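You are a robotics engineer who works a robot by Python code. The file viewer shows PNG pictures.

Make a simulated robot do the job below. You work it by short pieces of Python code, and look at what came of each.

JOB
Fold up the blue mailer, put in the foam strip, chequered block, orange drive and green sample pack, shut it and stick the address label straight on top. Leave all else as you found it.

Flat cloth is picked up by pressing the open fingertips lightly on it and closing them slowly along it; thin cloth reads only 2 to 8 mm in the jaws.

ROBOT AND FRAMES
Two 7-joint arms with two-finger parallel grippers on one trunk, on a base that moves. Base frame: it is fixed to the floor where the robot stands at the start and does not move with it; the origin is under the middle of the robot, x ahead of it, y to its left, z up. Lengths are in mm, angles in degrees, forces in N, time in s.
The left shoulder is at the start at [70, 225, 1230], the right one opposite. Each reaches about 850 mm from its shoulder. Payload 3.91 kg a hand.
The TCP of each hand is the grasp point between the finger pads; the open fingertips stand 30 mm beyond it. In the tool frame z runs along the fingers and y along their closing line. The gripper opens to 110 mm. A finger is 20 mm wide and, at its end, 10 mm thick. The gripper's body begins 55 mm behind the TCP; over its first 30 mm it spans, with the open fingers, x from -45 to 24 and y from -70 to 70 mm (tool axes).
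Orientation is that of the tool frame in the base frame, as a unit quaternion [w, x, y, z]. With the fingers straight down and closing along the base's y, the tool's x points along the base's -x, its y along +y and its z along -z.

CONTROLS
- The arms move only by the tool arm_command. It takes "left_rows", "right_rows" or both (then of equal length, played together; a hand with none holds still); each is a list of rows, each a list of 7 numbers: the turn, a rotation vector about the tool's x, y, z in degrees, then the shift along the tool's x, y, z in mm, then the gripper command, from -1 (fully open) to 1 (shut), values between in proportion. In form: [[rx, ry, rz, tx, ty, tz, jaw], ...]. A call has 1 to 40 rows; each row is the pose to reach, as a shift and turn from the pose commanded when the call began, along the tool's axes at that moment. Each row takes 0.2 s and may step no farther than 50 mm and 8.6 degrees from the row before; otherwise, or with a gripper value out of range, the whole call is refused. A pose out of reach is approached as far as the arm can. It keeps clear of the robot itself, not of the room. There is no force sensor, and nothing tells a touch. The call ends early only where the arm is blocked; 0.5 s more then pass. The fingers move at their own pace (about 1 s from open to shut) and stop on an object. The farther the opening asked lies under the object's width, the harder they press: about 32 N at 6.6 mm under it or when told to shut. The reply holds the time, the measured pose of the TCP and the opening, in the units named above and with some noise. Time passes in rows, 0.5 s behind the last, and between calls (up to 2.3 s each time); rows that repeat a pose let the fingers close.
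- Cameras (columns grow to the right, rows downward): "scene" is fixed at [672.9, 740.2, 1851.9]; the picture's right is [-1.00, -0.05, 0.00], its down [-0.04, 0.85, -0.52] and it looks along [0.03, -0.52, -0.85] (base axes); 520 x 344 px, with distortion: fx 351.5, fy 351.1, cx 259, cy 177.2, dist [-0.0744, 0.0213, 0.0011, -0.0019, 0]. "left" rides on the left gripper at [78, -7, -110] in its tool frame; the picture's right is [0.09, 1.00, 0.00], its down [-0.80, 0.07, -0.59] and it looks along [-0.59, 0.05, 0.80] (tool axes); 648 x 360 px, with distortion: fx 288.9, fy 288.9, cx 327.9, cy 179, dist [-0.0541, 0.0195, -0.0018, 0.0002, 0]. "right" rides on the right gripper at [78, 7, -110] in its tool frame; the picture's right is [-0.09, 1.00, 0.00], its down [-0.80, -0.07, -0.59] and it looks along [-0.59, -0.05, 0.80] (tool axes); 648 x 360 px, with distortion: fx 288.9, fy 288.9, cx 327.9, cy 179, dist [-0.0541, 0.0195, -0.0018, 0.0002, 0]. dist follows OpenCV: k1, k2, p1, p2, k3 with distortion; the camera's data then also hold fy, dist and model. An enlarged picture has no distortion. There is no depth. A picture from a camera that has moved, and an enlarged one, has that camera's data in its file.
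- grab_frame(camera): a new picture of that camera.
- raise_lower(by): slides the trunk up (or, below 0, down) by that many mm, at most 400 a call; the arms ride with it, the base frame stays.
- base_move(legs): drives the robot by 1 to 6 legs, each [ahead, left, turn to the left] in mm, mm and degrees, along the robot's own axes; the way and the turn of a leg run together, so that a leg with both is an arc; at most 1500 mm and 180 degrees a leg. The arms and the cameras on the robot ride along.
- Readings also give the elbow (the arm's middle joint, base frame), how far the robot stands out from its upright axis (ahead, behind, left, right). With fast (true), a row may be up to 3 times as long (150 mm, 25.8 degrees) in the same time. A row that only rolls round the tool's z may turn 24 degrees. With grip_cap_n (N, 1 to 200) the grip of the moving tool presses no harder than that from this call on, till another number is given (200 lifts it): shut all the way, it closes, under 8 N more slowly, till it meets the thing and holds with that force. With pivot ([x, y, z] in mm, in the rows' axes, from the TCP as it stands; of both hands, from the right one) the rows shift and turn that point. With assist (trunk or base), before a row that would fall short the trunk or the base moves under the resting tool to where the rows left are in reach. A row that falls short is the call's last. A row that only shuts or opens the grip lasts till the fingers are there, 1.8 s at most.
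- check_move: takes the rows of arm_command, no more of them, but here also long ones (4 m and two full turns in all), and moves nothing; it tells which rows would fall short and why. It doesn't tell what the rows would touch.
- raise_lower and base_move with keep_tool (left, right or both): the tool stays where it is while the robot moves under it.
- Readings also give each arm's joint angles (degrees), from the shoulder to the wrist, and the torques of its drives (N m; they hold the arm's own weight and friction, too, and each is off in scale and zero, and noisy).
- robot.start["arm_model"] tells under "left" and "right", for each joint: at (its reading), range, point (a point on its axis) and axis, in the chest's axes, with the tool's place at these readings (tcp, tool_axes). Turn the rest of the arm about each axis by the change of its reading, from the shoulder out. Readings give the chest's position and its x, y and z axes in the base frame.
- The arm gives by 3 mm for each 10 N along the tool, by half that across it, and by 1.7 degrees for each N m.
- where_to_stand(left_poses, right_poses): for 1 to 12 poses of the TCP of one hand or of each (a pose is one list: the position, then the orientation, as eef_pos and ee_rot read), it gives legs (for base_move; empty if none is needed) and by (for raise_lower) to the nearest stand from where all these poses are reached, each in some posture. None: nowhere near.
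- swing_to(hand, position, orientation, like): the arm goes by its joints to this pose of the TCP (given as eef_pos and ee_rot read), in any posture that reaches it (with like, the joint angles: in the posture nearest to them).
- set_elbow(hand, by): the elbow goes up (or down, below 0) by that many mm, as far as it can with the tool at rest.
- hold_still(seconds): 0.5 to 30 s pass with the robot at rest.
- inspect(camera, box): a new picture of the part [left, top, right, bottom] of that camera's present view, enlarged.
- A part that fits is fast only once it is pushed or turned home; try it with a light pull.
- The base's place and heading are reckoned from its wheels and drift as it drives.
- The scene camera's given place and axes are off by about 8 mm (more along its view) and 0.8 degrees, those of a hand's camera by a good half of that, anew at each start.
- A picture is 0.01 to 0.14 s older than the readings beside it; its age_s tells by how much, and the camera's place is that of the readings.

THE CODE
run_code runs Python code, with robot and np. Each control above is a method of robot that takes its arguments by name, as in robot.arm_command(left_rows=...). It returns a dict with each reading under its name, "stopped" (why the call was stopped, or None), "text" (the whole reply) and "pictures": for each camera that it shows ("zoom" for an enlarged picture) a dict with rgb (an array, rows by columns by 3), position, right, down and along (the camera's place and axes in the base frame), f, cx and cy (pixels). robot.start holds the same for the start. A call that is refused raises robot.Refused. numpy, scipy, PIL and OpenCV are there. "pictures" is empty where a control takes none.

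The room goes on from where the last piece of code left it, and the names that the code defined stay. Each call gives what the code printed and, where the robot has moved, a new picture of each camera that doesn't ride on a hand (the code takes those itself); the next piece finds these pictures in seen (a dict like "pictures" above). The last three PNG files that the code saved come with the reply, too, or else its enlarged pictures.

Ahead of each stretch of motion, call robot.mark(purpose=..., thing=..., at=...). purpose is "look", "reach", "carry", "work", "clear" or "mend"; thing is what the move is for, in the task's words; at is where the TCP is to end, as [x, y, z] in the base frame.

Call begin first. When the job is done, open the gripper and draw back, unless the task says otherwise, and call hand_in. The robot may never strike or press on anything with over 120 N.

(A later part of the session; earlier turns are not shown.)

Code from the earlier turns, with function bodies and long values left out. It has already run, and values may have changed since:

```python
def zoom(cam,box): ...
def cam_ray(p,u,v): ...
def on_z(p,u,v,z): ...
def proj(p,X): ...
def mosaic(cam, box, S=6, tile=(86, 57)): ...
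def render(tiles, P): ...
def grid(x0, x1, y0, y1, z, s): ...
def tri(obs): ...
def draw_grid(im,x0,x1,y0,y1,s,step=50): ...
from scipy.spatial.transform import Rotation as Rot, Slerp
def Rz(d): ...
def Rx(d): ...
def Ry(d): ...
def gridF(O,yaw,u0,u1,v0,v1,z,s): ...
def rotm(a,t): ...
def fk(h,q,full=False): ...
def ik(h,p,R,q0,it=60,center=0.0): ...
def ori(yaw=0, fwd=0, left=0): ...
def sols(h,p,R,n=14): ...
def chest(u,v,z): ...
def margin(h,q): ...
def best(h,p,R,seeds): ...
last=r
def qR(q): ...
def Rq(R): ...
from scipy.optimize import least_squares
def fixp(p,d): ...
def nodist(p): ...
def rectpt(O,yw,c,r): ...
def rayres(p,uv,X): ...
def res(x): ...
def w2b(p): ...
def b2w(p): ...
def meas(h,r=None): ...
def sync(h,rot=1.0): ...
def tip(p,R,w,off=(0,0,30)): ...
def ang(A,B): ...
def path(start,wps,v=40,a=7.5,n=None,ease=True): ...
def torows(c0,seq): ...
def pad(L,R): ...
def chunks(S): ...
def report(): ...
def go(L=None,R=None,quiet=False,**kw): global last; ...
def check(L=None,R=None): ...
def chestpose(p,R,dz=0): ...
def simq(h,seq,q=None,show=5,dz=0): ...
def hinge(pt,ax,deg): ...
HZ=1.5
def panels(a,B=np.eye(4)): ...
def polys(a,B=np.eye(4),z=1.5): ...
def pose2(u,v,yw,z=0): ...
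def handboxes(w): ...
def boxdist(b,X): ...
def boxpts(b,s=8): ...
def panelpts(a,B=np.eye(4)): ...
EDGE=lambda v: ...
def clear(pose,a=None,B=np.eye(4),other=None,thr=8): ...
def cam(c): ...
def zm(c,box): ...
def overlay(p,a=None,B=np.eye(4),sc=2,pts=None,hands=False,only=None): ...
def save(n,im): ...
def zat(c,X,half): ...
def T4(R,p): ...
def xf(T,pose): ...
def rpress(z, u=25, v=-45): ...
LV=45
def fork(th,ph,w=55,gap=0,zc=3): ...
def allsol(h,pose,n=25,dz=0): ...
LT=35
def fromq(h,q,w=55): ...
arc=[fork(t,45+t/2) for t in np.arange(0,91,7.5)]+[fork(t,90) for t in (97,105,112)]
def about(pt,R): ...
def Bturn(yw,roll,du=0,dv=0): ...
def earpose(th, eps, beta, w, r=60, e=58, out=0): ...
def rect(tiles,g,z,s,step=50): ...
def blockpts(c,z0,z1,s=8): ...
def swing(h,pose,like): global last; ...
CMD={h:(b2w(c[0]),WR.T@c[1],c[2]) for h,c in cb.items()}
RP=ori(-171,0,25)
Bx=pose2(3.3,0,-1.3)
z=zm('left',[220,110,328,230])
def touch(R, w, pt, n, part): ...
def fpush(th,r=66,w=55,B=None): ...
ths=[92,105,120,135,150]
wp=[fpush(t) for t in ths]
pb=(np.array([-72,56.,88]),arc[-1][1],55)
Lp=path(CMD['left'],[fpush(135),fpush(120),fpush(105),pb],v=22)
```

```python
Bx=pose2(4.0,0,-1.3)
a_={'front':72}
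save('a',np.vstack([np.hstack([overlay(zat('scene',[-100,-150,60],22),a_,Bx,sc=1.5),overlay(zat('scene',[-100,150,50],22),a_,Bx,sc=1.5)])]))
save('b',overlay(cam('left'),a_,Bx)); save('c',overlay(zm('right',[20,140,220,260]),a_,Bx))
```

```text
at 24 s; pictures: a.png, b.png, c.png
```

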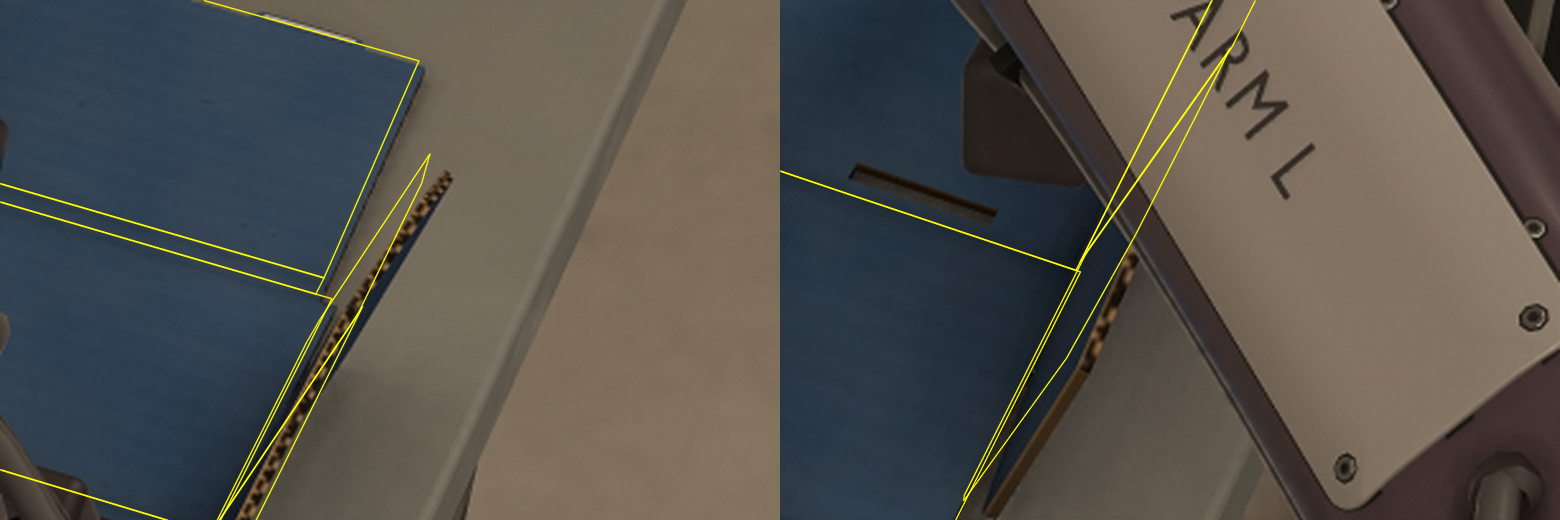

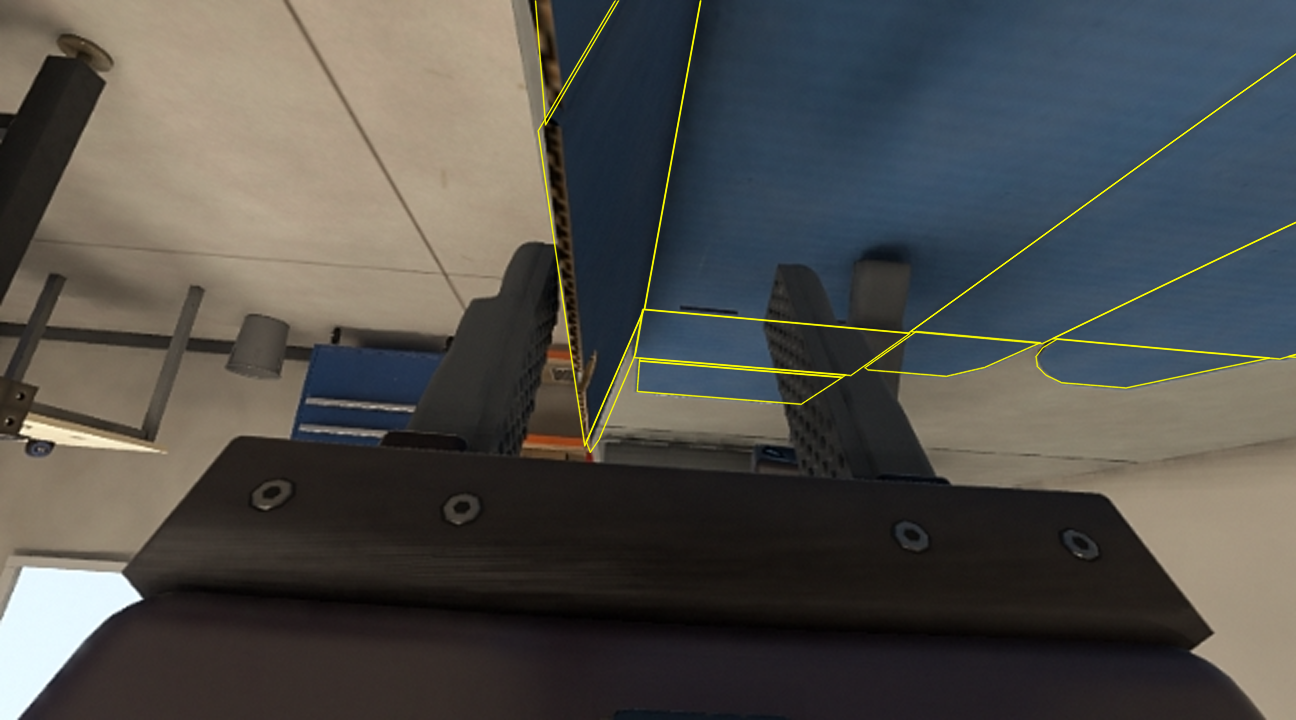

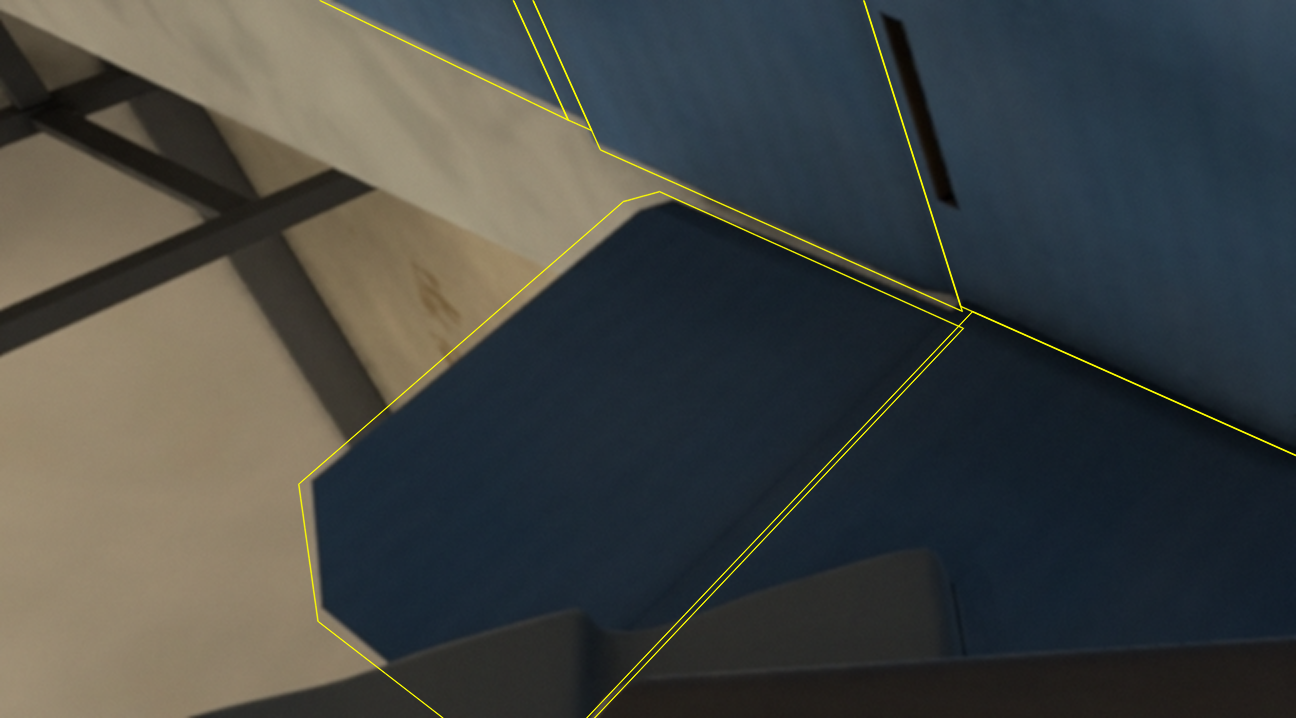

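```python
FA=84
def LGp(w=0,fa=None):
    fa=fa or FA
    return xf(hinge((-77,0,HZ),(0,1,0),fa-90),(np.array([-77,LV+5,64.]),ori(-90,0,-LT),w))
def Bpl(du,dv,yw,roll): return pose2(du,dv,yw)@about((0,190,0),Rx(-roll))
qL=np.array(last['left_joint angles']); qR_=np.array(last['right_joint angles'])
SCH=[(0,9,8),(20,8,8),(45,5,6),(70,1,3),(90,0,0),(110,0,-3),(125,0,-10),(142,0,-18)]
for du,dv,yw,beta in [(-80,0,0,10),(-80,-40,0,10),(-80,-40,-8,15),(-80,-80,0,15)]:
    print('====',du,dv,yw,beta)
    ql=simq('left',[xf(Bx,LGp()),xf(Bpl(du,dv,yw,9),LGp()),xf(Bpl(du,dv,yw,0),LGp())],qL,show=1)
    B=Bpl(du,dv,yw,9); g0=xf(B,earpose(0,8,beta,40,out=45))
    Rp2=path(CMD['right'],[(rpress(60)[0]+[0,-40,0],RP,20),(g0[0]+[0,-10,50],ori(-190,0,65),40),g0])
    q2=simq('right',Rp2,qR_,show=0)
    seq=[]
    for th,ro,ep in SCH:
        B=Bpl(du,dv,yw,ro); ps=xf(B,earpose(th,ep,beta,3)); seq.append(ps)
        c=clear(ps,{'front':84,'back':th,'beR':ep},B); c={k:v for k,v in c.items() if 'beR' not in k}
        if c: print(th,c)
    simq('right',seq,q2[-1],show=1)
    check([xf(Bx,LGp()),xf(Bpl(du,dv,yw,9),LGp())],None); check(None,Rp2+seq)
```

```text
==== -80 0 0 10
   l 0 [-78.  52.  64.] [ 32.  44. -55. 105. -59. -16.  32.] m 25.0 
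   l 1 [-164.   62.   85.] [ 17.  58. -52. 123. -45. -11.  31.] m 21.0 
   l 2 [-164.   50.   64.] [ 22.  51. -56. 121. -51. -23.  34.] m 23.0 
   r 0 [  57. -166.   66.] [  65.   28. -109.   36.  -27.   83.  -60.] m 32.0 
   r 1 [  51. -165.   80.] [  67.   37. -105.   51.  -26.   72.  -77.] m 42.0 
   r 2 [  35. -167.   80.] [  63.   44. -103.   60.  -17.   68.  -96.] m 44.0 
   r 3 [  15. -172.   65.] [  58.   46. -102.   61.   -3.   69. -114.] m 45.0 
   r 4 [  -3. -173.   62.] [  57.   48. -107.   64.    9.   68. -126.] m 40.0 
   r 5 [ -21. -173.   59.] [  59.   49. -116.   68.   23.   65. -138.] m 31.0 
   r 6 [ -29. -172.   56.] [  67.   47. -129.   68.   33.   63. -147.] m 18.0 
   r 7 [ -39. -170.   53.] [  77.   46. -143.   74.   33.   55. -165.] m 4.0 
2 rows: every row is in reach
19 rows: every row is in reach
==== -80 -40 0 10
   l 0 [-78.  52.  64.] [ 32.  44. -55. 105. -59. -16.  32.] m 25.0 
   l 1 [-164.   22.   85.] [ 20.  51. -55. 121. -46. -17.  32.] m 23.0 
   l 2 [-164.   10.   64.] [ 25.  44. -60. 118. -53. -28.  37.] m 26.0 
   r 0 [  57. -206.   66.] [  64.   31. -113.   34.  -10.   88.  -46.] m 27.0 
   r 1 [  51. -205.   80.] [  68.   40. -114.   49.   -6.   78.  -62.] m 33.0 
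   r 2 [  35. -207.   80.] [  66.   45. -113.   56.    3.   73.  -82.] m 34.0 
   r 3 [  15. -212.   65.] [  58.   47. -109.   56.   15.   75. -100.] m 38.0 
   r 4 [  -3. -213.   62.] [  57.   48. -112.   58.   25.   74. -114.] m 35.0 
   r 5 [ -21. -213.   59.] [  58.   49. -119.   61.   36.   70. -128.] m 28.0 
   r 6 [ -29. -212.   56.] [  65.   48. -130.   61.   43.   68. -139.] m 17.0 
   r 7 [ -39. -210.   53.] [  58.   41. -130.   48.   62.   72. -139.] m 17.0 ERR 36
2 rows: every row is in reach
19 rows: every row is in reach
==== -80 -40 -8 15
   l 0 [-78.  52.  64.] [ 32.  44. -55. 105. -59. -16.  32.] m 25.0 
   l 1 [-154.   33.   85.] [ 25.  50. -56. 117. -53. -10.  29.] m 27.0 
   l 2 [-156.   21.   64.] [ 30.  45. -62. 115. -57. -21.  32.] m 27.0 
   r 0 [  32. -224.   66.] [  65.   37. -108.   40.  -35.   83.  -67.] m 32.0 
   r 1 [  26. -221.   80.] [  66.   46. -103.   56.  -34.   71.  -83.] m 44.0 
   r 2 [  11. -221.   80.] [  62.   54.  -99.   67.  -25.   64. -101.] m 48.0 
   r 3 [ -10. -223.   65.] [  55.   57.  -98.   71.  -10.   62. -119.] m 49.0 
   r 4 [ -28. -222.   61.] [  55.   60. -103.   75.    2.   60. -133.] m 39.0 
   r 5 [ -45. -219.   59.] [  58.   62. -112.   80.   14.   56. -147.] m 25.0 
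   r 6 [ -54. -218.   56.] [  68.   61. -127.   82.   21.   53. -159.] m 13.0 
   r 7 [ -63. -214.   53.] [  60.   54. -127.   69.   41.   59. -159.] m 13.0 ERR 59
2 rows: every row is in reach
19 rows: every row is in reach
==== -80 -80 0 15
   l 0 [-78.  52.  64.] [ 32.  44. -55. 105. -59. -16.  32.] m 25.0 
   l 1 [-164.  -18.   85.] [ 22.  43. -58. 119. -47. -23.  34.] m 25.0 
   l 2 [-164.  -30.   64.] [ 27.  37. -63. 115. -53. -33.  39.] m 29.0 
   r 0 [  57. -246.   66.] [  58.   22. -114.    9.    5.  105.  -34.] m 7.0 ERR 6
   r 1 [  51. -245.   80.] [  63.   34. -118.   31.   30.   91.  -31.] m 24.0 
   r 2 [  35. -247.   80.] [  62.   39. -122.   38.   49.   83.  -42.] m 25.0 
   r 3 [  15. -252.   65.] [  55.   40. -117.   37.   59.   81.  -62.] m 25.0 
   r 4 [  -3. -253.   62.] [  57.   44. -123.   44.   61.   74.  -83.] m 23.0 
   r 5 [ -21. -253.   59.] [  62.   50. -130.   57.   52.   67. -115.] m 17.0 
   r 6 [ -29. -252.   56.] [  68.   51. -135.   62.   44.   66. -139.] m 12.0 
   r 7 [ -39. -250.   53.] [  61.   45. -135.   49.   64.   68. -139.] m 12.0 ERR 34
2 rows: every row is in reach
20 rows: right hand would fall short: row 11, 12, 13 (row 11: the arm is stretched; short by 9.0 mm and 3.0 degrees; another posture of the arm reaches the last pose; with assist the robot looks for a place from which the rows are in reach)
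at 24 s; pictures: scene
```

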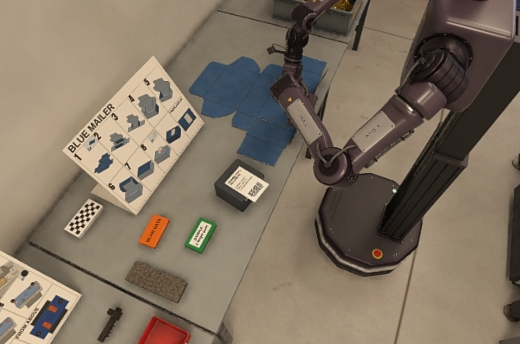

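```python
def Bpl(du,dv,yw,roll): return pose2(du,dv,yw)@about((0,280,0),Rx(-roll))
DU,DV,RO=-80,-30,7.5
g=xf(Bx,LGp(0))
Lp=path(CMD['left'],[(g[0],g[1],14)],v=12)+[(g[0],g[1],0)]
robot.mark(purpose='reach',thing='blue mailer front wall',at=w2b(g[0]).tolist())
go(Lp+[Lp[-1]])
B=Bpl(DU,DV,0,RO); g0=xf(B,earpose(0,8,10,44,out=70))
Rp=path(CMD['right'],[(rpress(70)[0]+[0,-15,0],RP,5),(np.array([60,-200,150.]),ori(-185,0,50),30),g0],v=35)
Lp=[CMD['left']]*2+path(CMD['left'],[xf(Bpl(-15,-5,-1,3),LGp()),xf(B,LGp())],v=16)
Lp,Rp=pad(Lp,Rp)
for l,r_ in zip(Lp,Rp):
    Bi=T4(l[1],l[0])@np.linalg.inv(T4(LGp()[1],LGp()[0])); print(r_[0].round(0),clear(r_,{'front':84},Bi,other=l,thr=15))
check(Lp,Rp)
save('a',overlay(cam('left'),{'front':84},Bx))
```

```text
left p [-79.   51.7  64.4] err [-0.6 -0.1  0.7] rot [-0.1 -0.2  0.1] w 2.7 q [ 29.  42. -52. 105. -60. -18.  30.]
right p [ 24.3 -49.5  34. ] err [ 0.9 -0.8  4.6] rot [ 0.4 -0.3 -0.3] w 0.0 q [  80.   27. -114.   79.  -39.   12.  -45.]
t 26.5 chest [-484.2    9.5  475. ]
[ 23. -50.  47.] {'tip+1/base': 12.1}
[ 23. -55.  79.] {}
[ 24. -68. 107.] {}
[ 30. -94. 123.] {}
[  39. -123.  135.] {}
[  48. -153.  143.] {}
[  57. -184.  149.] {}
[  62. -209.  149.] {}
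[  65. -228.  140.] {}
[  68. -245.  123.] {}
[  69. -259.   99.] {}
[  69. -264.   87.] {}
12 rows: every row is in reach
at 27 s; pictures: scene, a.png
```

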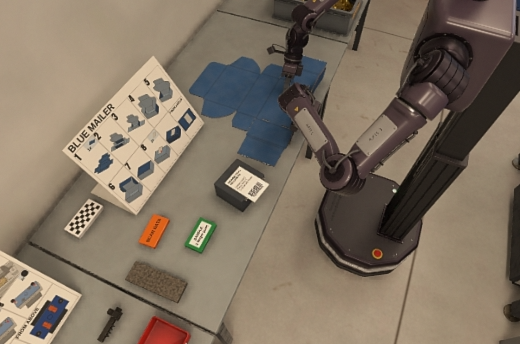

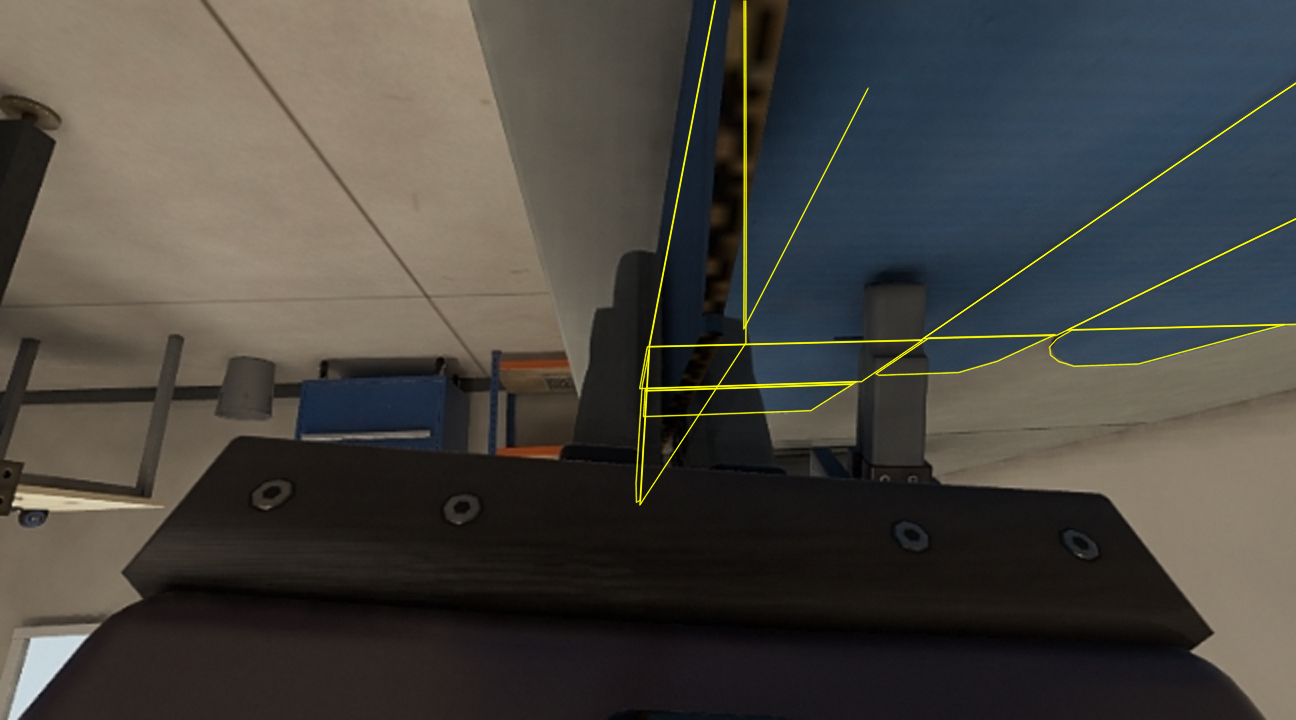

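```python
robot.mark(purpose='reach',thing='blue mailer back wall',at=w2b(g0[0]).tolist())
go(Lp,Rp)
a_={'front':84}
save('a',overlay(cam('right'),a_,B)); save('b',overlay(zat('scene',[0,-30,30],100),a_,B)); save('c',overlay(cam('left'),a_,B))
```

```text
left p [-163.5   29.1   92.4] err [ 0.  -1.2 -0.7] rot [ 0.1 -0.2 -0. ] w 2.7 q [ 18.  51. -52. 123. -49. -19.  32.]
right p [  68.7 -264.7   87.5] err [-0.4 -1.   0.5] rot [-0.2 -0.  -0.2] w 43.8 q [  58.   22. -110.    6.    1.  106.  -38.]
t 30.8 chest [-484.9    8.4  477. ]
at 31 s; pictures: scene, a.png, b.png, c.png
```

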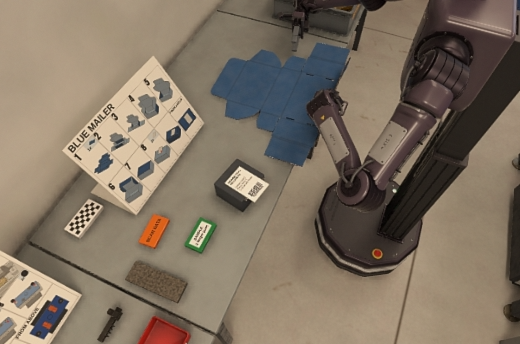

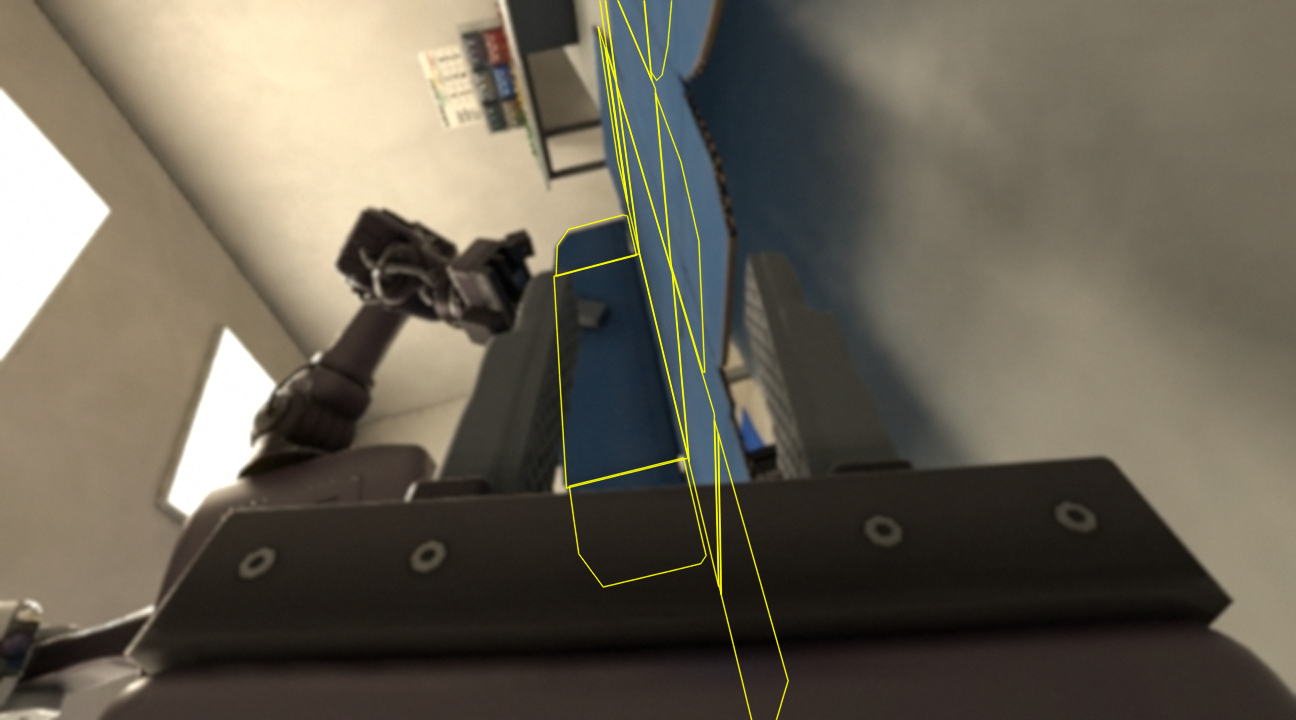

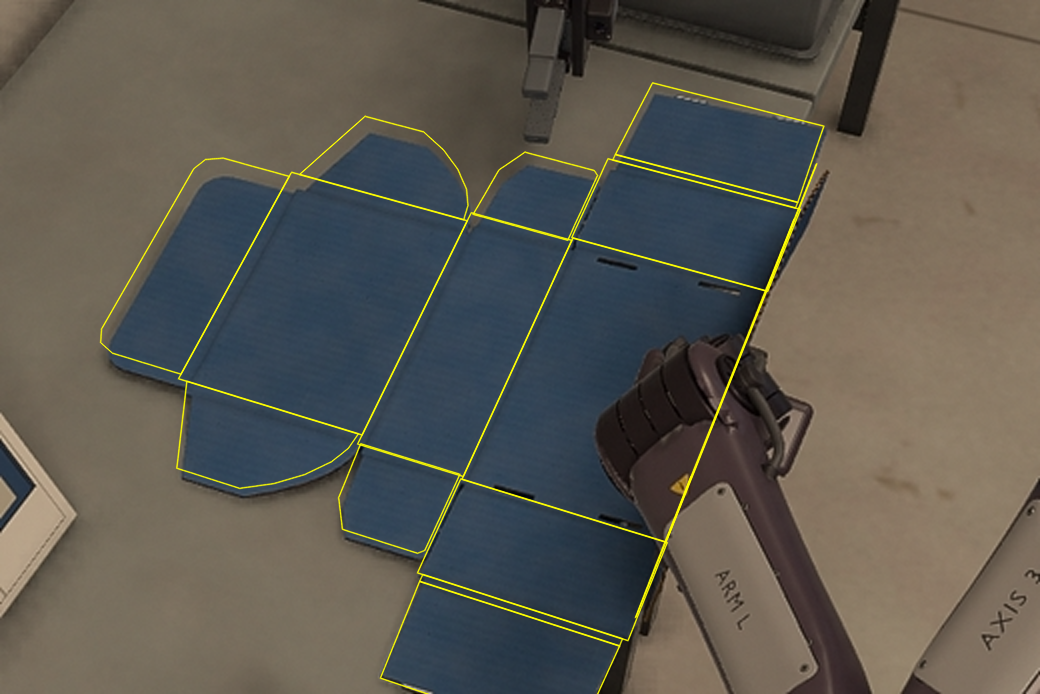

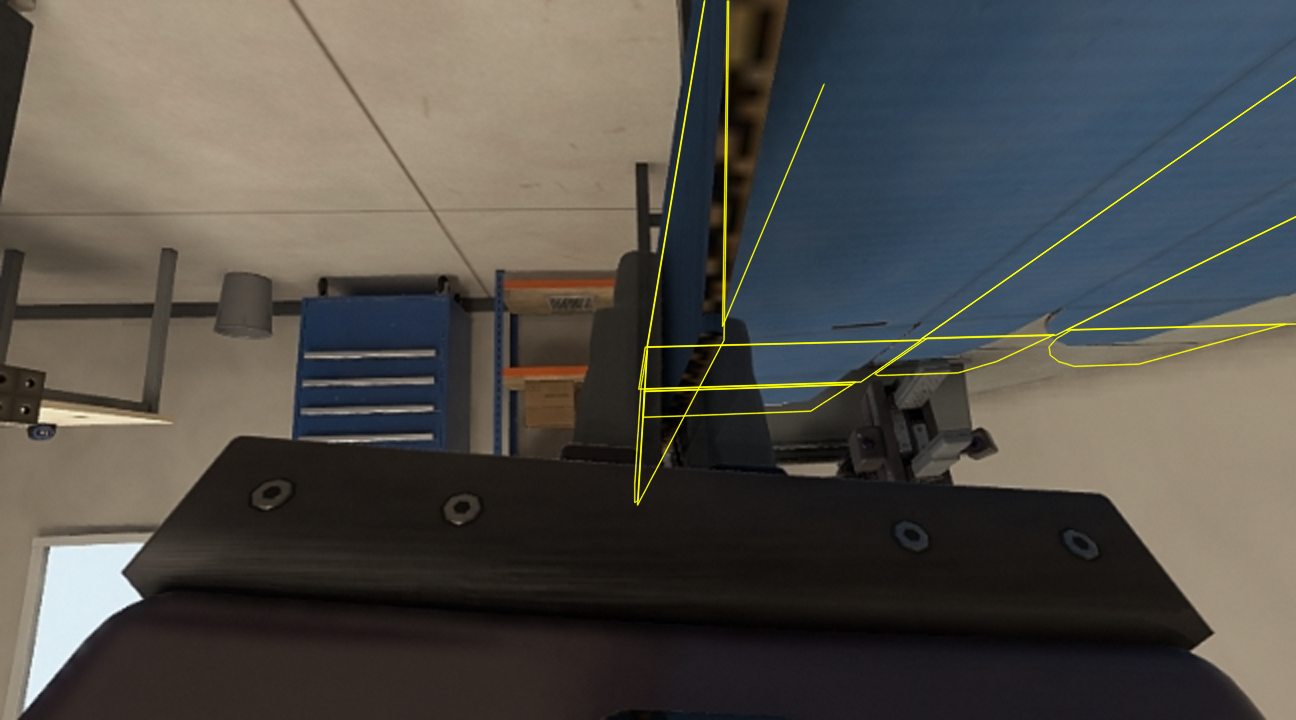

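```python
def fitbox(obs,B0,a0,free,sig=(4,4,4,2,2,2),asig=15,pivot=(0,0,0),verbose=True):
    # obs: (picture, (px,py) in a 2x overlay, panel, (u,v))
    def mk(x):
        Bn=B0@T4(np.eye(3),x[:3])@about(pivot,Rot.from_rotvec(np.radians(x[3:6])).as_matrix()); a=dict(a0)
        for k,d in zip(free,x[6:]): a[k]=a0.get(k,0)+d
        return Bn,a
    def f(x):
        Bn,a=mk(x); T,_=panels(a,Bn); out=[]
        for p,uv,k,pt in obs:
            X=(T[k]@np.array([pt[0],pt[1],pt[2] if len(pt)>2 else 2,1]))[:3]
            out.append(rayres(p,(np.array(uv)+0.5)/2-0.5,w2b(X))/(1.5 if abs(p['position'][2]-1852)<30 else 0.8))
        return np.r_[np.concatenate(out),x[:6]/np.array(sig),x[6:]/asig]
    s=least_squares(f,np.zeros(6+len(free))); Bn,a=mk(s.x)
    if verbose: print('dx',s.x[:6].round(1),{k:round(float(a[k]),1) for k in free},'res',np.linalg.norm(s.fun[:3*len(obs)].reshape(-1,3),axis=1).round(1)); print('B',Bn[:3,3].round(1),Rot.from_matrix(Bn[:3,:3]).as_euler('ZYX',degrees=True).round(1))
    return Bn,a
pr=cam('right'); ps=zat('scene',[0,-30,30],100)
obs=[(ps,(369,133),'duR',(277,-181)),(ps,(529,166),'beR',(141.5,-187)),(ps,(617,264),'base',(40.5,-112)),(ps,(718,288),'base',(-40.5,-112)),(ps,(514,492),'base',(40.5,112)),(ps,(181,477),'duL',(277,181)),
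 (pr,(733,235),'beR',(141.5,-187,1.5)),(pr,(724,365),'beR',(84,-187,1.5)),(pr,(685,80),'back',(159,-115,1.5)),(pr,(571,488),'front',(-160,-115.6)),(pr,(557,275),'front',(-160,115.6))]
Bf,af=fitbox(obs,B,{'front':82},['front','back','lid','beR'],sig=(2,2,2,1,5,1),pivot=(-77,0,0),asig=5)
save('a',overlay(pr,af,Bf)); save('b',overlay(ps,af,Bf))
```

```text
dx [-0.6  1.3 -2.7  0.2  1.7 -0.1] {'front': 81.3, 'back': -1.2, 'lid': 0.8, 'beR': -0.1} res [1.5 2.3 1.3 0.8 1.  1.3 0.2 0.7 3.  1.3 1.3]
B [-80.6 -27.1  31.5] [-0.4  1.7 -7.3]
at 31 s; pictures: a.png, b.png
```

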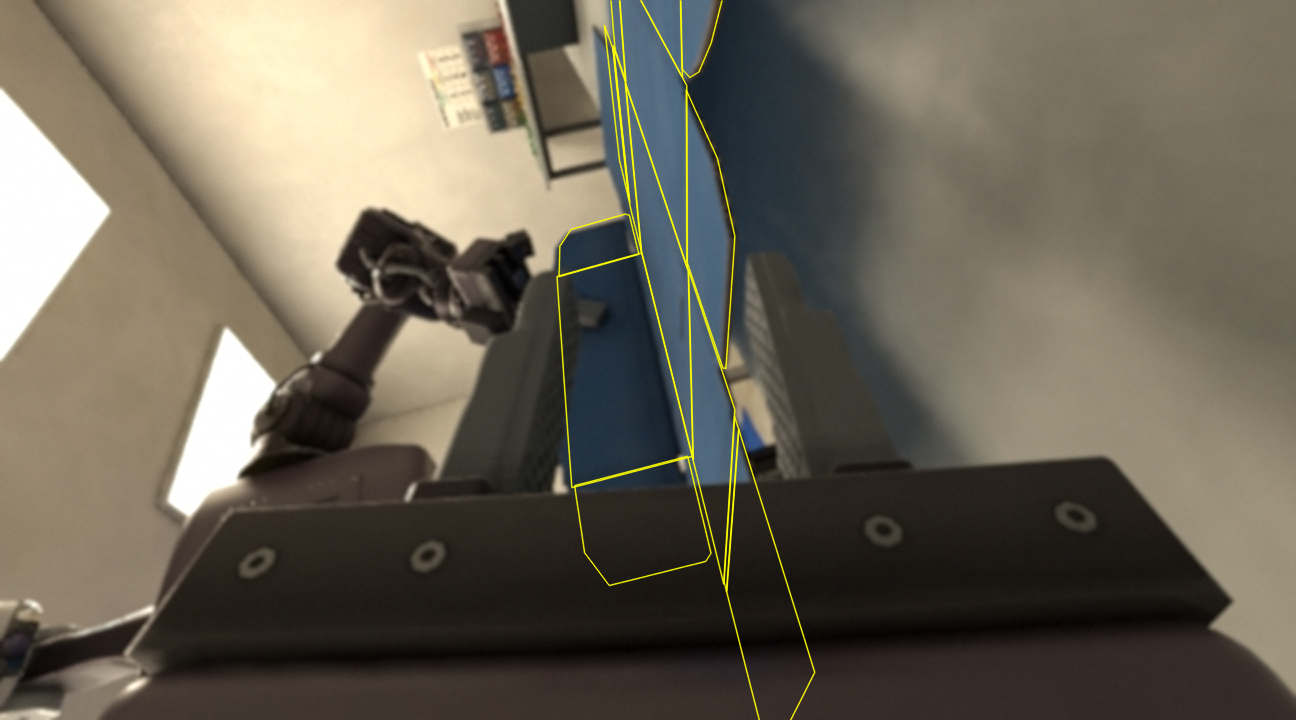

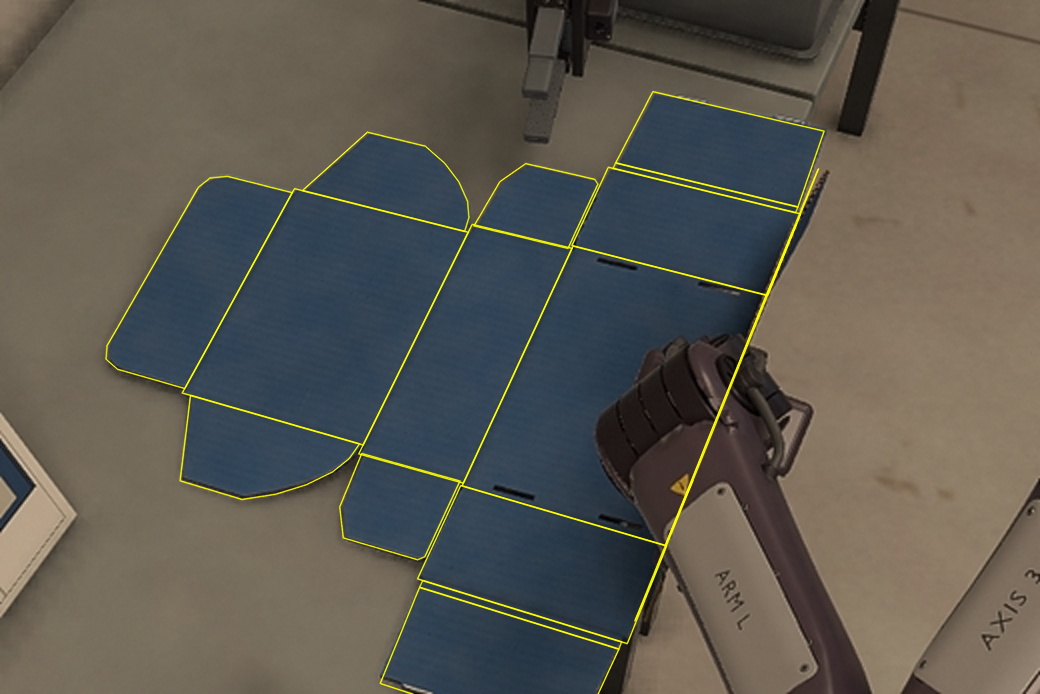

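```python
sync('right',0.5)
EP=lambda th,ep,w,out=0: earpose(th,ep,10,w,r=58,e=52,out=out)
Rp=path(CMD['right'],[xf(Bf,EP(-1,8,44,out=50)),xf(Bf,EP(-1,8,34,out=10)),xf(Bf,EP(-1,8,24))],v=18)
for p_ in Rp: print(p_[0].round(0),clear(p_,af,Bf))
Rp+=[xf(Bf,EP(-1,8,0))]*2
robot.mark(purpose='reach',thing='blue mailer back wall',at=w2b(Rp[-1][0]).tolist())
go(None,Rp)
B1=pose2(-80.5,-29,-0.3)
def Bmix(k):
    R=Slerp([0,1],Rot.from_matrix([Bf[:3,:3],B1[:3,:3]]))(k).as_matrix(); return T4(R,Bf[:3,3]*(1-k)+B1[:3,3]*k)
SCH=[(10,0,8),(20,0.05,8),(32,0.15,7),(45,0.35,6),(58,0.6,4),(70,0.85,3),(80,1,1),(92,1,0)]
Rw=[xf(Bmix(k),EP(th,ep,0)) for th,k,ep in SCH]; Lw=[xf(Bpl(DU,DV,0,RO*(1-k)),LGp()) for th,k,ep in SCH]
for (th,k,ep),p_,l in zip(SCH,Rw,Lw):
    c=clear(p_,{'front':84,'back':th,'beR':ep},Bmix(k),other=l); print(th,{k:v for k,v in c.items() if 'beR' not in k})
save('a',overlay(cam('right'),dict(af,beR=8),Bf))
```

```text
[  67. -258.   81.] {}
[  64. -245.   72.] {}
[  61. -230.   66.] {}
[  58. -215.   62.] {'tip+1/beR': 7.1, 'fin+1/beR': 7.1}
[  56. -199.   58.] {'tip+1/beR': 5.8, 'fin+1/beR': 3.7}
[  54. -192.   56.] {'tip+1/beR': 3.2, 'fin+1/beR': 0.0}
left p [-163.5   29.1   92.4] err [ 0.  -1.2 -0.7] rot [ 0.1 -0.2 -0. ] w 2.7 q [ 18.  51. -52. 123. -49. -19.  32.]
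right p [  68.8 -264.8   87.6] err [ 14.6 -72.7  31.1] rot [-0.4 -2.7  0.3] w 43.8 q [  58.   22. -110.    6.    1.  106.  -38.]
t 31.3 chest [-484.9    8.4  477. ]
10 {}
20 {}
32 {}
45 {}
58 {}
70 {}
80 {}
92 {}
at 31 s; pictures: scene, a.png
```

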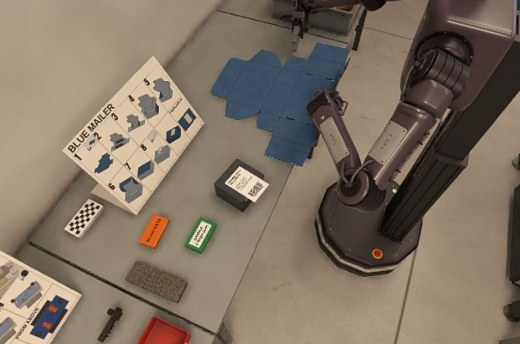

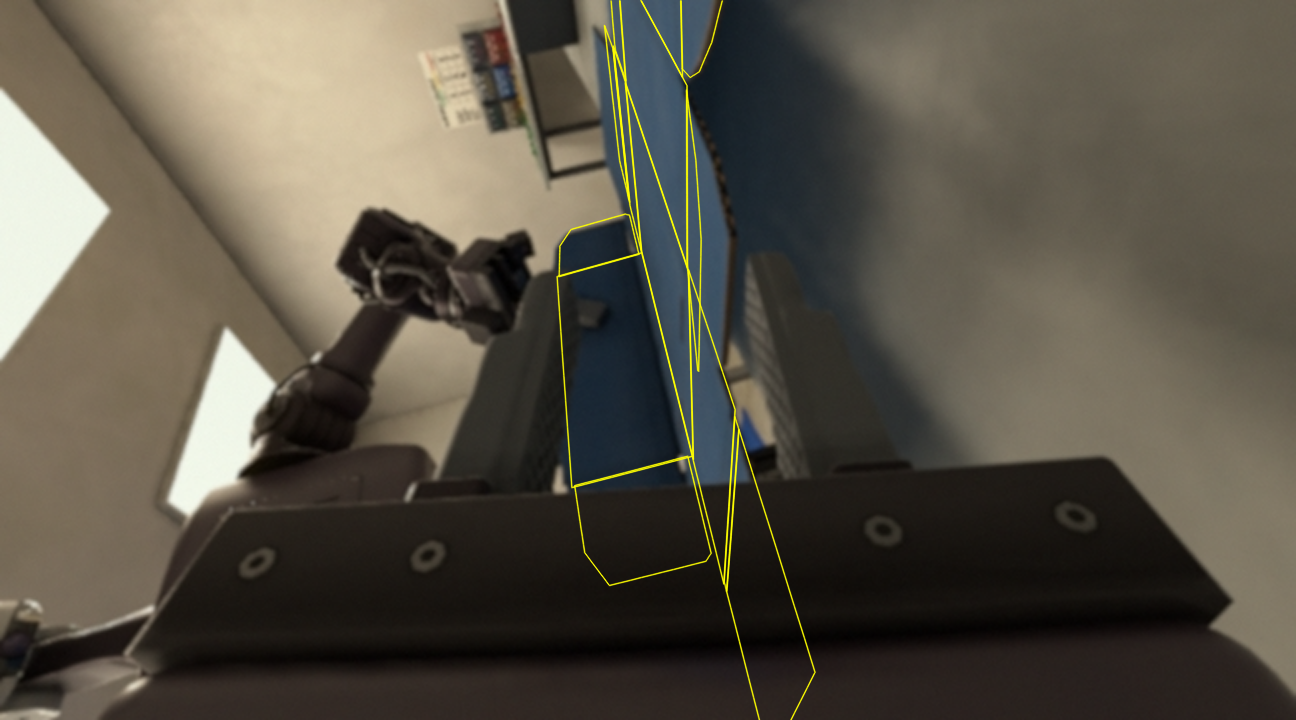

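```python
print(last['text']); print([k for k in last])
CMD['right']=(*meas('right'),44.)
Rp=path(CMD['right'],[xf(Bf,EP(-1,8,44,out=50)),xf(Bf,EP(-1,8,34,out=10)),xf(Bf,EP(-1,8,24))],v=18)
check(None,Rp); simq('right',Rp,show=1)
for dz in (-40,-70): simq('right',Rp[::5]+Rw[::3],show=1,dz=dz); simq('left',Lw[::7],show=1,dz=dz)
```

```text
t: 31.3
left_eef_pos: [496.0, -131.9, 941.9]
left_ee_rot: [0.253, 0.764, 0.532, -0.263]
left_gripper_width: 2.7
left_joint angles: [17.5, 50.7, -51.5, 122.7, -49.1, -19.1, 32.4]
left_joint torques: [8.35, 3.84, 4.46, 5.56, 1.03, 0.6, 0.02]
left_elbow: [462.7, 326.7, 1139.3]
right_eef_pos: [622.1, -484.7, 937.1]
right_ee_rot: [-0.605, 0.792, -0.078, 0.03]
right_gripper_width: 43.8
right_joint angles: [58.4, 22.4, -110.3, 5.9, 0.6, 106.2, -37.8]
right_joint torques: [17.6, 3.76, 1.71, -3.41, 0.73, 0.59, 0.02]
right_elbow: [361.9, -453.1, 1173.4]
right hand out of reach, approached as far as the arm can: row 1 (row 1: the arm is stretched; short by 9.0 mm and 1.0 degrees)
right joints allow a turn about the tool's z of: [180.0, -110.0]
trunk travel left (down, up): [-822.0, 118.0]
robot x, y, heading: [181.7, -46.6, -19.7]
stands out: [688.0, 265.0, 523.0, 492.0]
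chest position: [184.9, -48.7, 1326.5]
chest axes: [[0.9421, -0.3353, -0.0038], [0.3353, 0.9421, 0.0004], [0.0035, -0.0017, 1.0]]
['stopped', 'text', 't', 'left_eef_pos', 'left_ee_rot', 'left_gripper_width', 'left_joint angles', 'left_joint torques', 'left_elbow', 'right_eef_pos', 'right_ee_rot', 'right_gripper_width', 'right_joint angles', 'right_joint torques', 'right_elbow', 'right hand out of reach, approached as far as the arm can', "right joints allow a turn about the tool's z of", 'trunk travel left (down, up)', 'robot x, y, heading', 'stands out', 'chest position', 'chest axes', 'pictures']
6 rows: every row is in reach
   r 0 [  67. -258.   81.] [  58.   22. -110.    7.   -0.  105.  -37.] m 5.0 
   r 1 [  64. -245.   72.] [  57.   21. -110.    7.   -0.  104.  -36.] m 5.0 
   r 2 [  61. -230.   66.] [  59.   25. -110.   17.    1.   99.  -35.] m 15.0 
   r 3 [  58. -215.   62.] [  60.   27. -111.   24.    2.   94.  -34.] m 21.0 
   r 4 [  56. -199.   58.] [  60.   28. -111.   28.    2.   91.  -34.] m 24.0 
   r 5 [  54. -192.   56.] [  60.   28. -111.   30.    2.   89.  -35.] m 26.0 
   r 0 [  67. -258.   81.] [  61.   34. -107.   26.   31.   99.   -6.] m 16.0 
   r 1 [  54. -192.   56.] [  61.   33. -114.   36.   38.   87.    0.] m 28.0 
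   r 2 [  52. -191.   67.] [  65.   35. -122.   41.   48.   81.   -3.] m 25.0 
   r 3 [  34. -191.   78.] [  75.   43. -133.   60.   43.   67.  -47.] m 14.0 
   r 4 [   5. -196.   59.] [  66.   47. -124.   62.   43.   68.  -87.] m 23.0 
   l 0 [-164.   30.   93.] [ 22.  52. -50. 128. -55. -18.  42.] m 16.0 
   l 1 [-164.   20.   64.] [ 28.  46. -57. 124. -59. -27.  44.] m 20.0 
   r 0 [  67. -258.   81.] [  63.   37. -106.   31.   44.   99.    9.] m 16.0 
   r 1 [  54. -192.   56.] [  64.   34. -117.   38.   53.   86.   15.] m 29.0 
   r 2 [  52. -191.   67.] [  70.   36. -127.   44.   59.   78.    9.] m 20.0 
   r 3 [  34. -191.   78.] [  81.   48. -133.   68.   34.   66.  -52.] m 14.0 
   r 4 [   5. -196.   59.] [  72.   52. -124.   70.   33.   67.  -94.] m 23.0 
   l 0 [-164.   30.   93.] [ 26.  53. -48. 132. -59. -16.  49.] m 12.0 
   l 1 [-164.   20.   64.] [ 34.  47. -58. 128. -63. -25.  52.] m 16.0
at 31 s; pictures: scene
```

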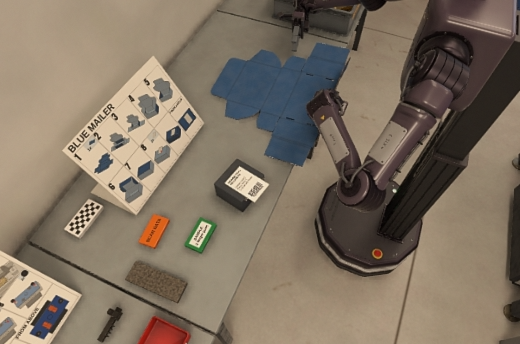

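```python
lib2=r'''
def go(L=None,R=None,quiet=False,**kw):
    global last
    L,R=pad(L,R); S={h:s for h,s in (('left',L),('right',R)) if s}
    for i,j in list(chunks(S)):
        r=robot.arm_command(**{h+'_rows':torows(CMD[h],S[h][i:j]) for h in S},**kw)
        last=r
        for h in S: CMD[h]=S[h][j-1]
        odd=[k for k in r if 'out of reach' in k or 'short' in k or 'block' in k]
        if r['stopped'] or odd:
            print('STOPPED',r['stopped']); print(r['text']); report()
            for h in S: CMD[h]=(*meas(h),CMD[h][2])
            raise RuntimeError('stopped')
    if not quiet: report()
    return r
def ok(L=None,R=None):
    L,R=pad(L,R); S={h:s for h,s in (('left',L),('right',R)) if s}
    n=max(len(s) for s in S.values()); idx=np.unique(np.linspace(0,n-1,min(n,40)).round().astype(int))
    t=robot.check_move(**{h+'_rows':torows(CMD[h],[S[h][i] for i in idx]) for h in S})['text']; print(n,'rows:',t)
    return t.startswith('every row is in reach')
def sh(p,d,w=None): return (p[0]+np.array(d,float),p[1],p[2] if w is None else w)
'''
exec(lib2)
Rp=path(CMD['right'],[sh(xf(Bf,EP(0,9,52,out=48)),[-2,0,8]),sh(xf(Bf,EP(-1,8,44,out=22)),[0,0,4]),xf(Bf,EP(-1,8,24))],v=18)
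for p_ in Rp: print(p_[0].round(0),clear(p_,af,Bf))
simq('right',Rp,show=1)
Rp+=[xf(Bf,EP(-1,8,0))]*2
if ok(None,Rp):
    go(None,Rp)
    save('a',overlay(cam('right'),dict(af,beR=8),Bf))
```

```text
[  66. -257.   86.] {}
[  61. -242.   81.] {'tip+1/beR': 4.4}
[  60. -227.   74.] {'tip+1/beR': 4.4}
[  58. -213.   66.] {'tip+1/beR': 6.2, 'fin+1/beR': 6.1}
[  56. -199.   59.] {'tip+1/beR': 4.3, 'fin+1/beR': 2.1}
[  54. -192.   56.] {'tip+1/beR': 3.2, 'fin+1/beR': 0.0}
   r 0 [  66. -257.   86.] [  61.   29. -111.   19.    3.  100.  -34.] m 15.0 
   r 1 [  61. -242.   81.] [  62.   31. -112.   26.    4.   95.  -33.] m 20.0 
   r 2 [  60. -227.   74.] [  62.   30. -112.   28.    4.   93.  -33.] m 22.0 
   r 3 [  58. -213.   66.] [  60.   29. -111.   27.    3.   93.  -33.] m 22.0 
   r 4 [  56. -199.   59.] [  60.   28. -111.   29.    3.   90.  -33.] m 25.0 
   r 5 [  54. -192.   56.] [  60.   28. -111.   30.    3.   89.  -34.] m 26.0 
8 rows: every row is in reach
left p [-163.7   29.4   92.4] err [-0.2 -0.9 -0.7] rot [-0.3 -0.1  0. ] w 2.7 q [ 17.  51. -51. 123. -49. -19.  32.]
right p [  52.1 -190.9   59.1] err [-2.1  1.2  2.6] rot [-0.2 -0.1 -0. ] w 2.6 q [  61.   30. -112.   34.   -2.   87.  -38.]
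t 34.5 chest [-484.8    8.5  477. ]
at 35 s; pictures: scene, a.png
```

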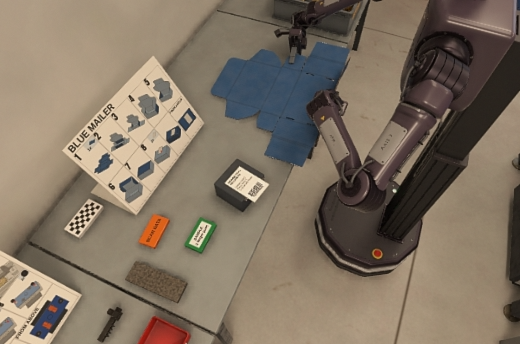

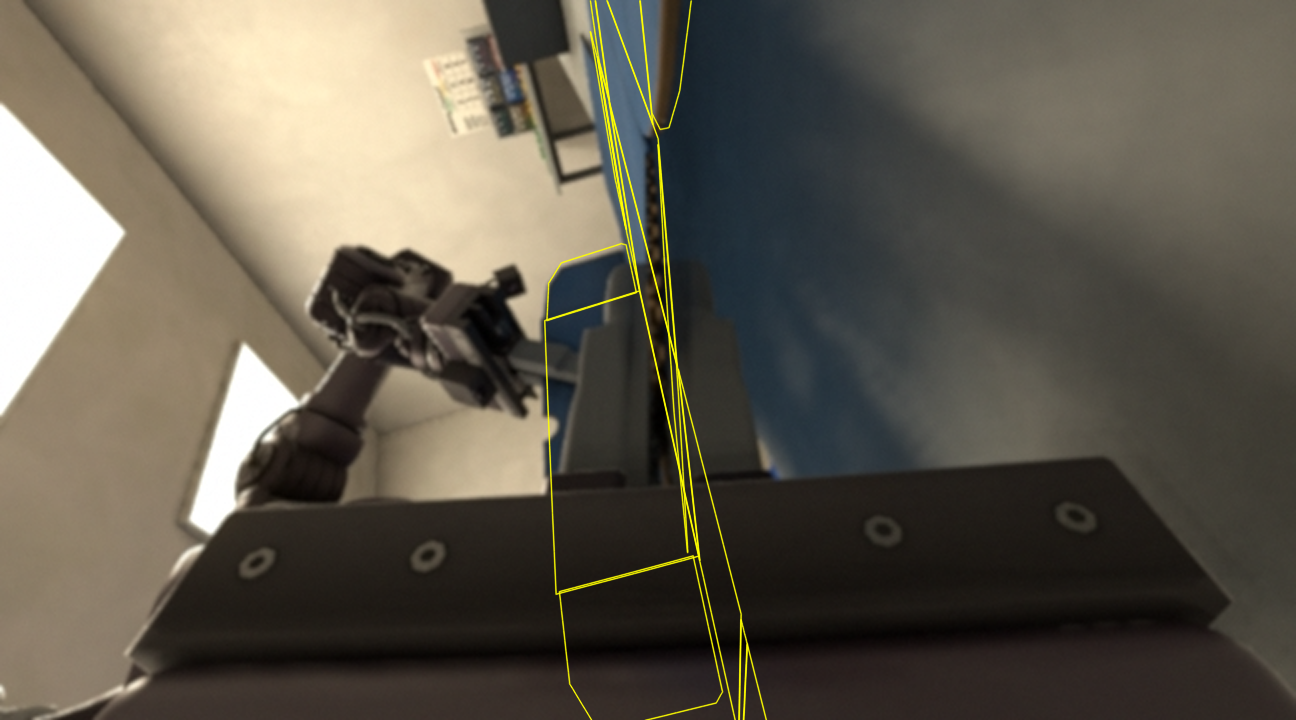

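```python
sync('right',0.5)
EP=lambda th,ep,w,out=0: earpose(th,ep,10,w,r=56,e=50.5,out=out)
ths=np.array([2,7,13.5,20,26.5,33,39.5,46,52.5,59,65.5,72,78.5,85,90,93])
ks=np.interp(ths,[0,12,20,32,45,58,70,80],[0,0,0.05,0.15,0.35,0.6,0.85,1]); es=np.interp(ths,[0,20,45,70,90],[8,8,6,3,0])
Rw=[xf(Bmix(k),EP(th,ep,0)) for th,k,ep in zip(ths,ks,es)]; Lw=[xf(Bpl(DU,DV,0,RO*(1-k)),LGp()) for k in ks]
print(CMD['right'][0],Rw[0][0],max(ang(a[1],b[1]) for a,b in zip([CMD['right']]+Rw,Rw)))
if ok(Lw,Rw):
    robot.mark(purpose='work',thing='blue mailer back wall',at=w2b(Rw[-1][0]).tolist())
    go(Lw,Rw)
    a_={'front':84,'back':93}
    save('a',overlay(cam('right'),a_,B1)); save('b',overlay(zat('scene',[-60,-30,90],90),a_,B1)); save('c',overlay(cam('left'),a_,B1))
```

```text
[  52.11 -190.86   59.1 ] [  51.94 -190.27   59.1 ] 6.895289274208175
16 rows: every row is in reach
left p [-165.5   20.5   64.4] err [-1.9  0.5  0.7] rot [ 0.2  0.  -0.3] w 2.7 q [ 21.  44. -56. 118. -54. -28.  34.]
right p [  -9.9 -194.8   56.7] err [-2.6  0.1 -0.7] rot [ 0.4 -0.  -0.3] w 2.4 q [  57.   44. -121.   54.   49.   68. -100.]
t 38.3 chest [-486.1    8.1  477.4]
at 38 s; pictures: scene, a.png, b.png, c.png
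```

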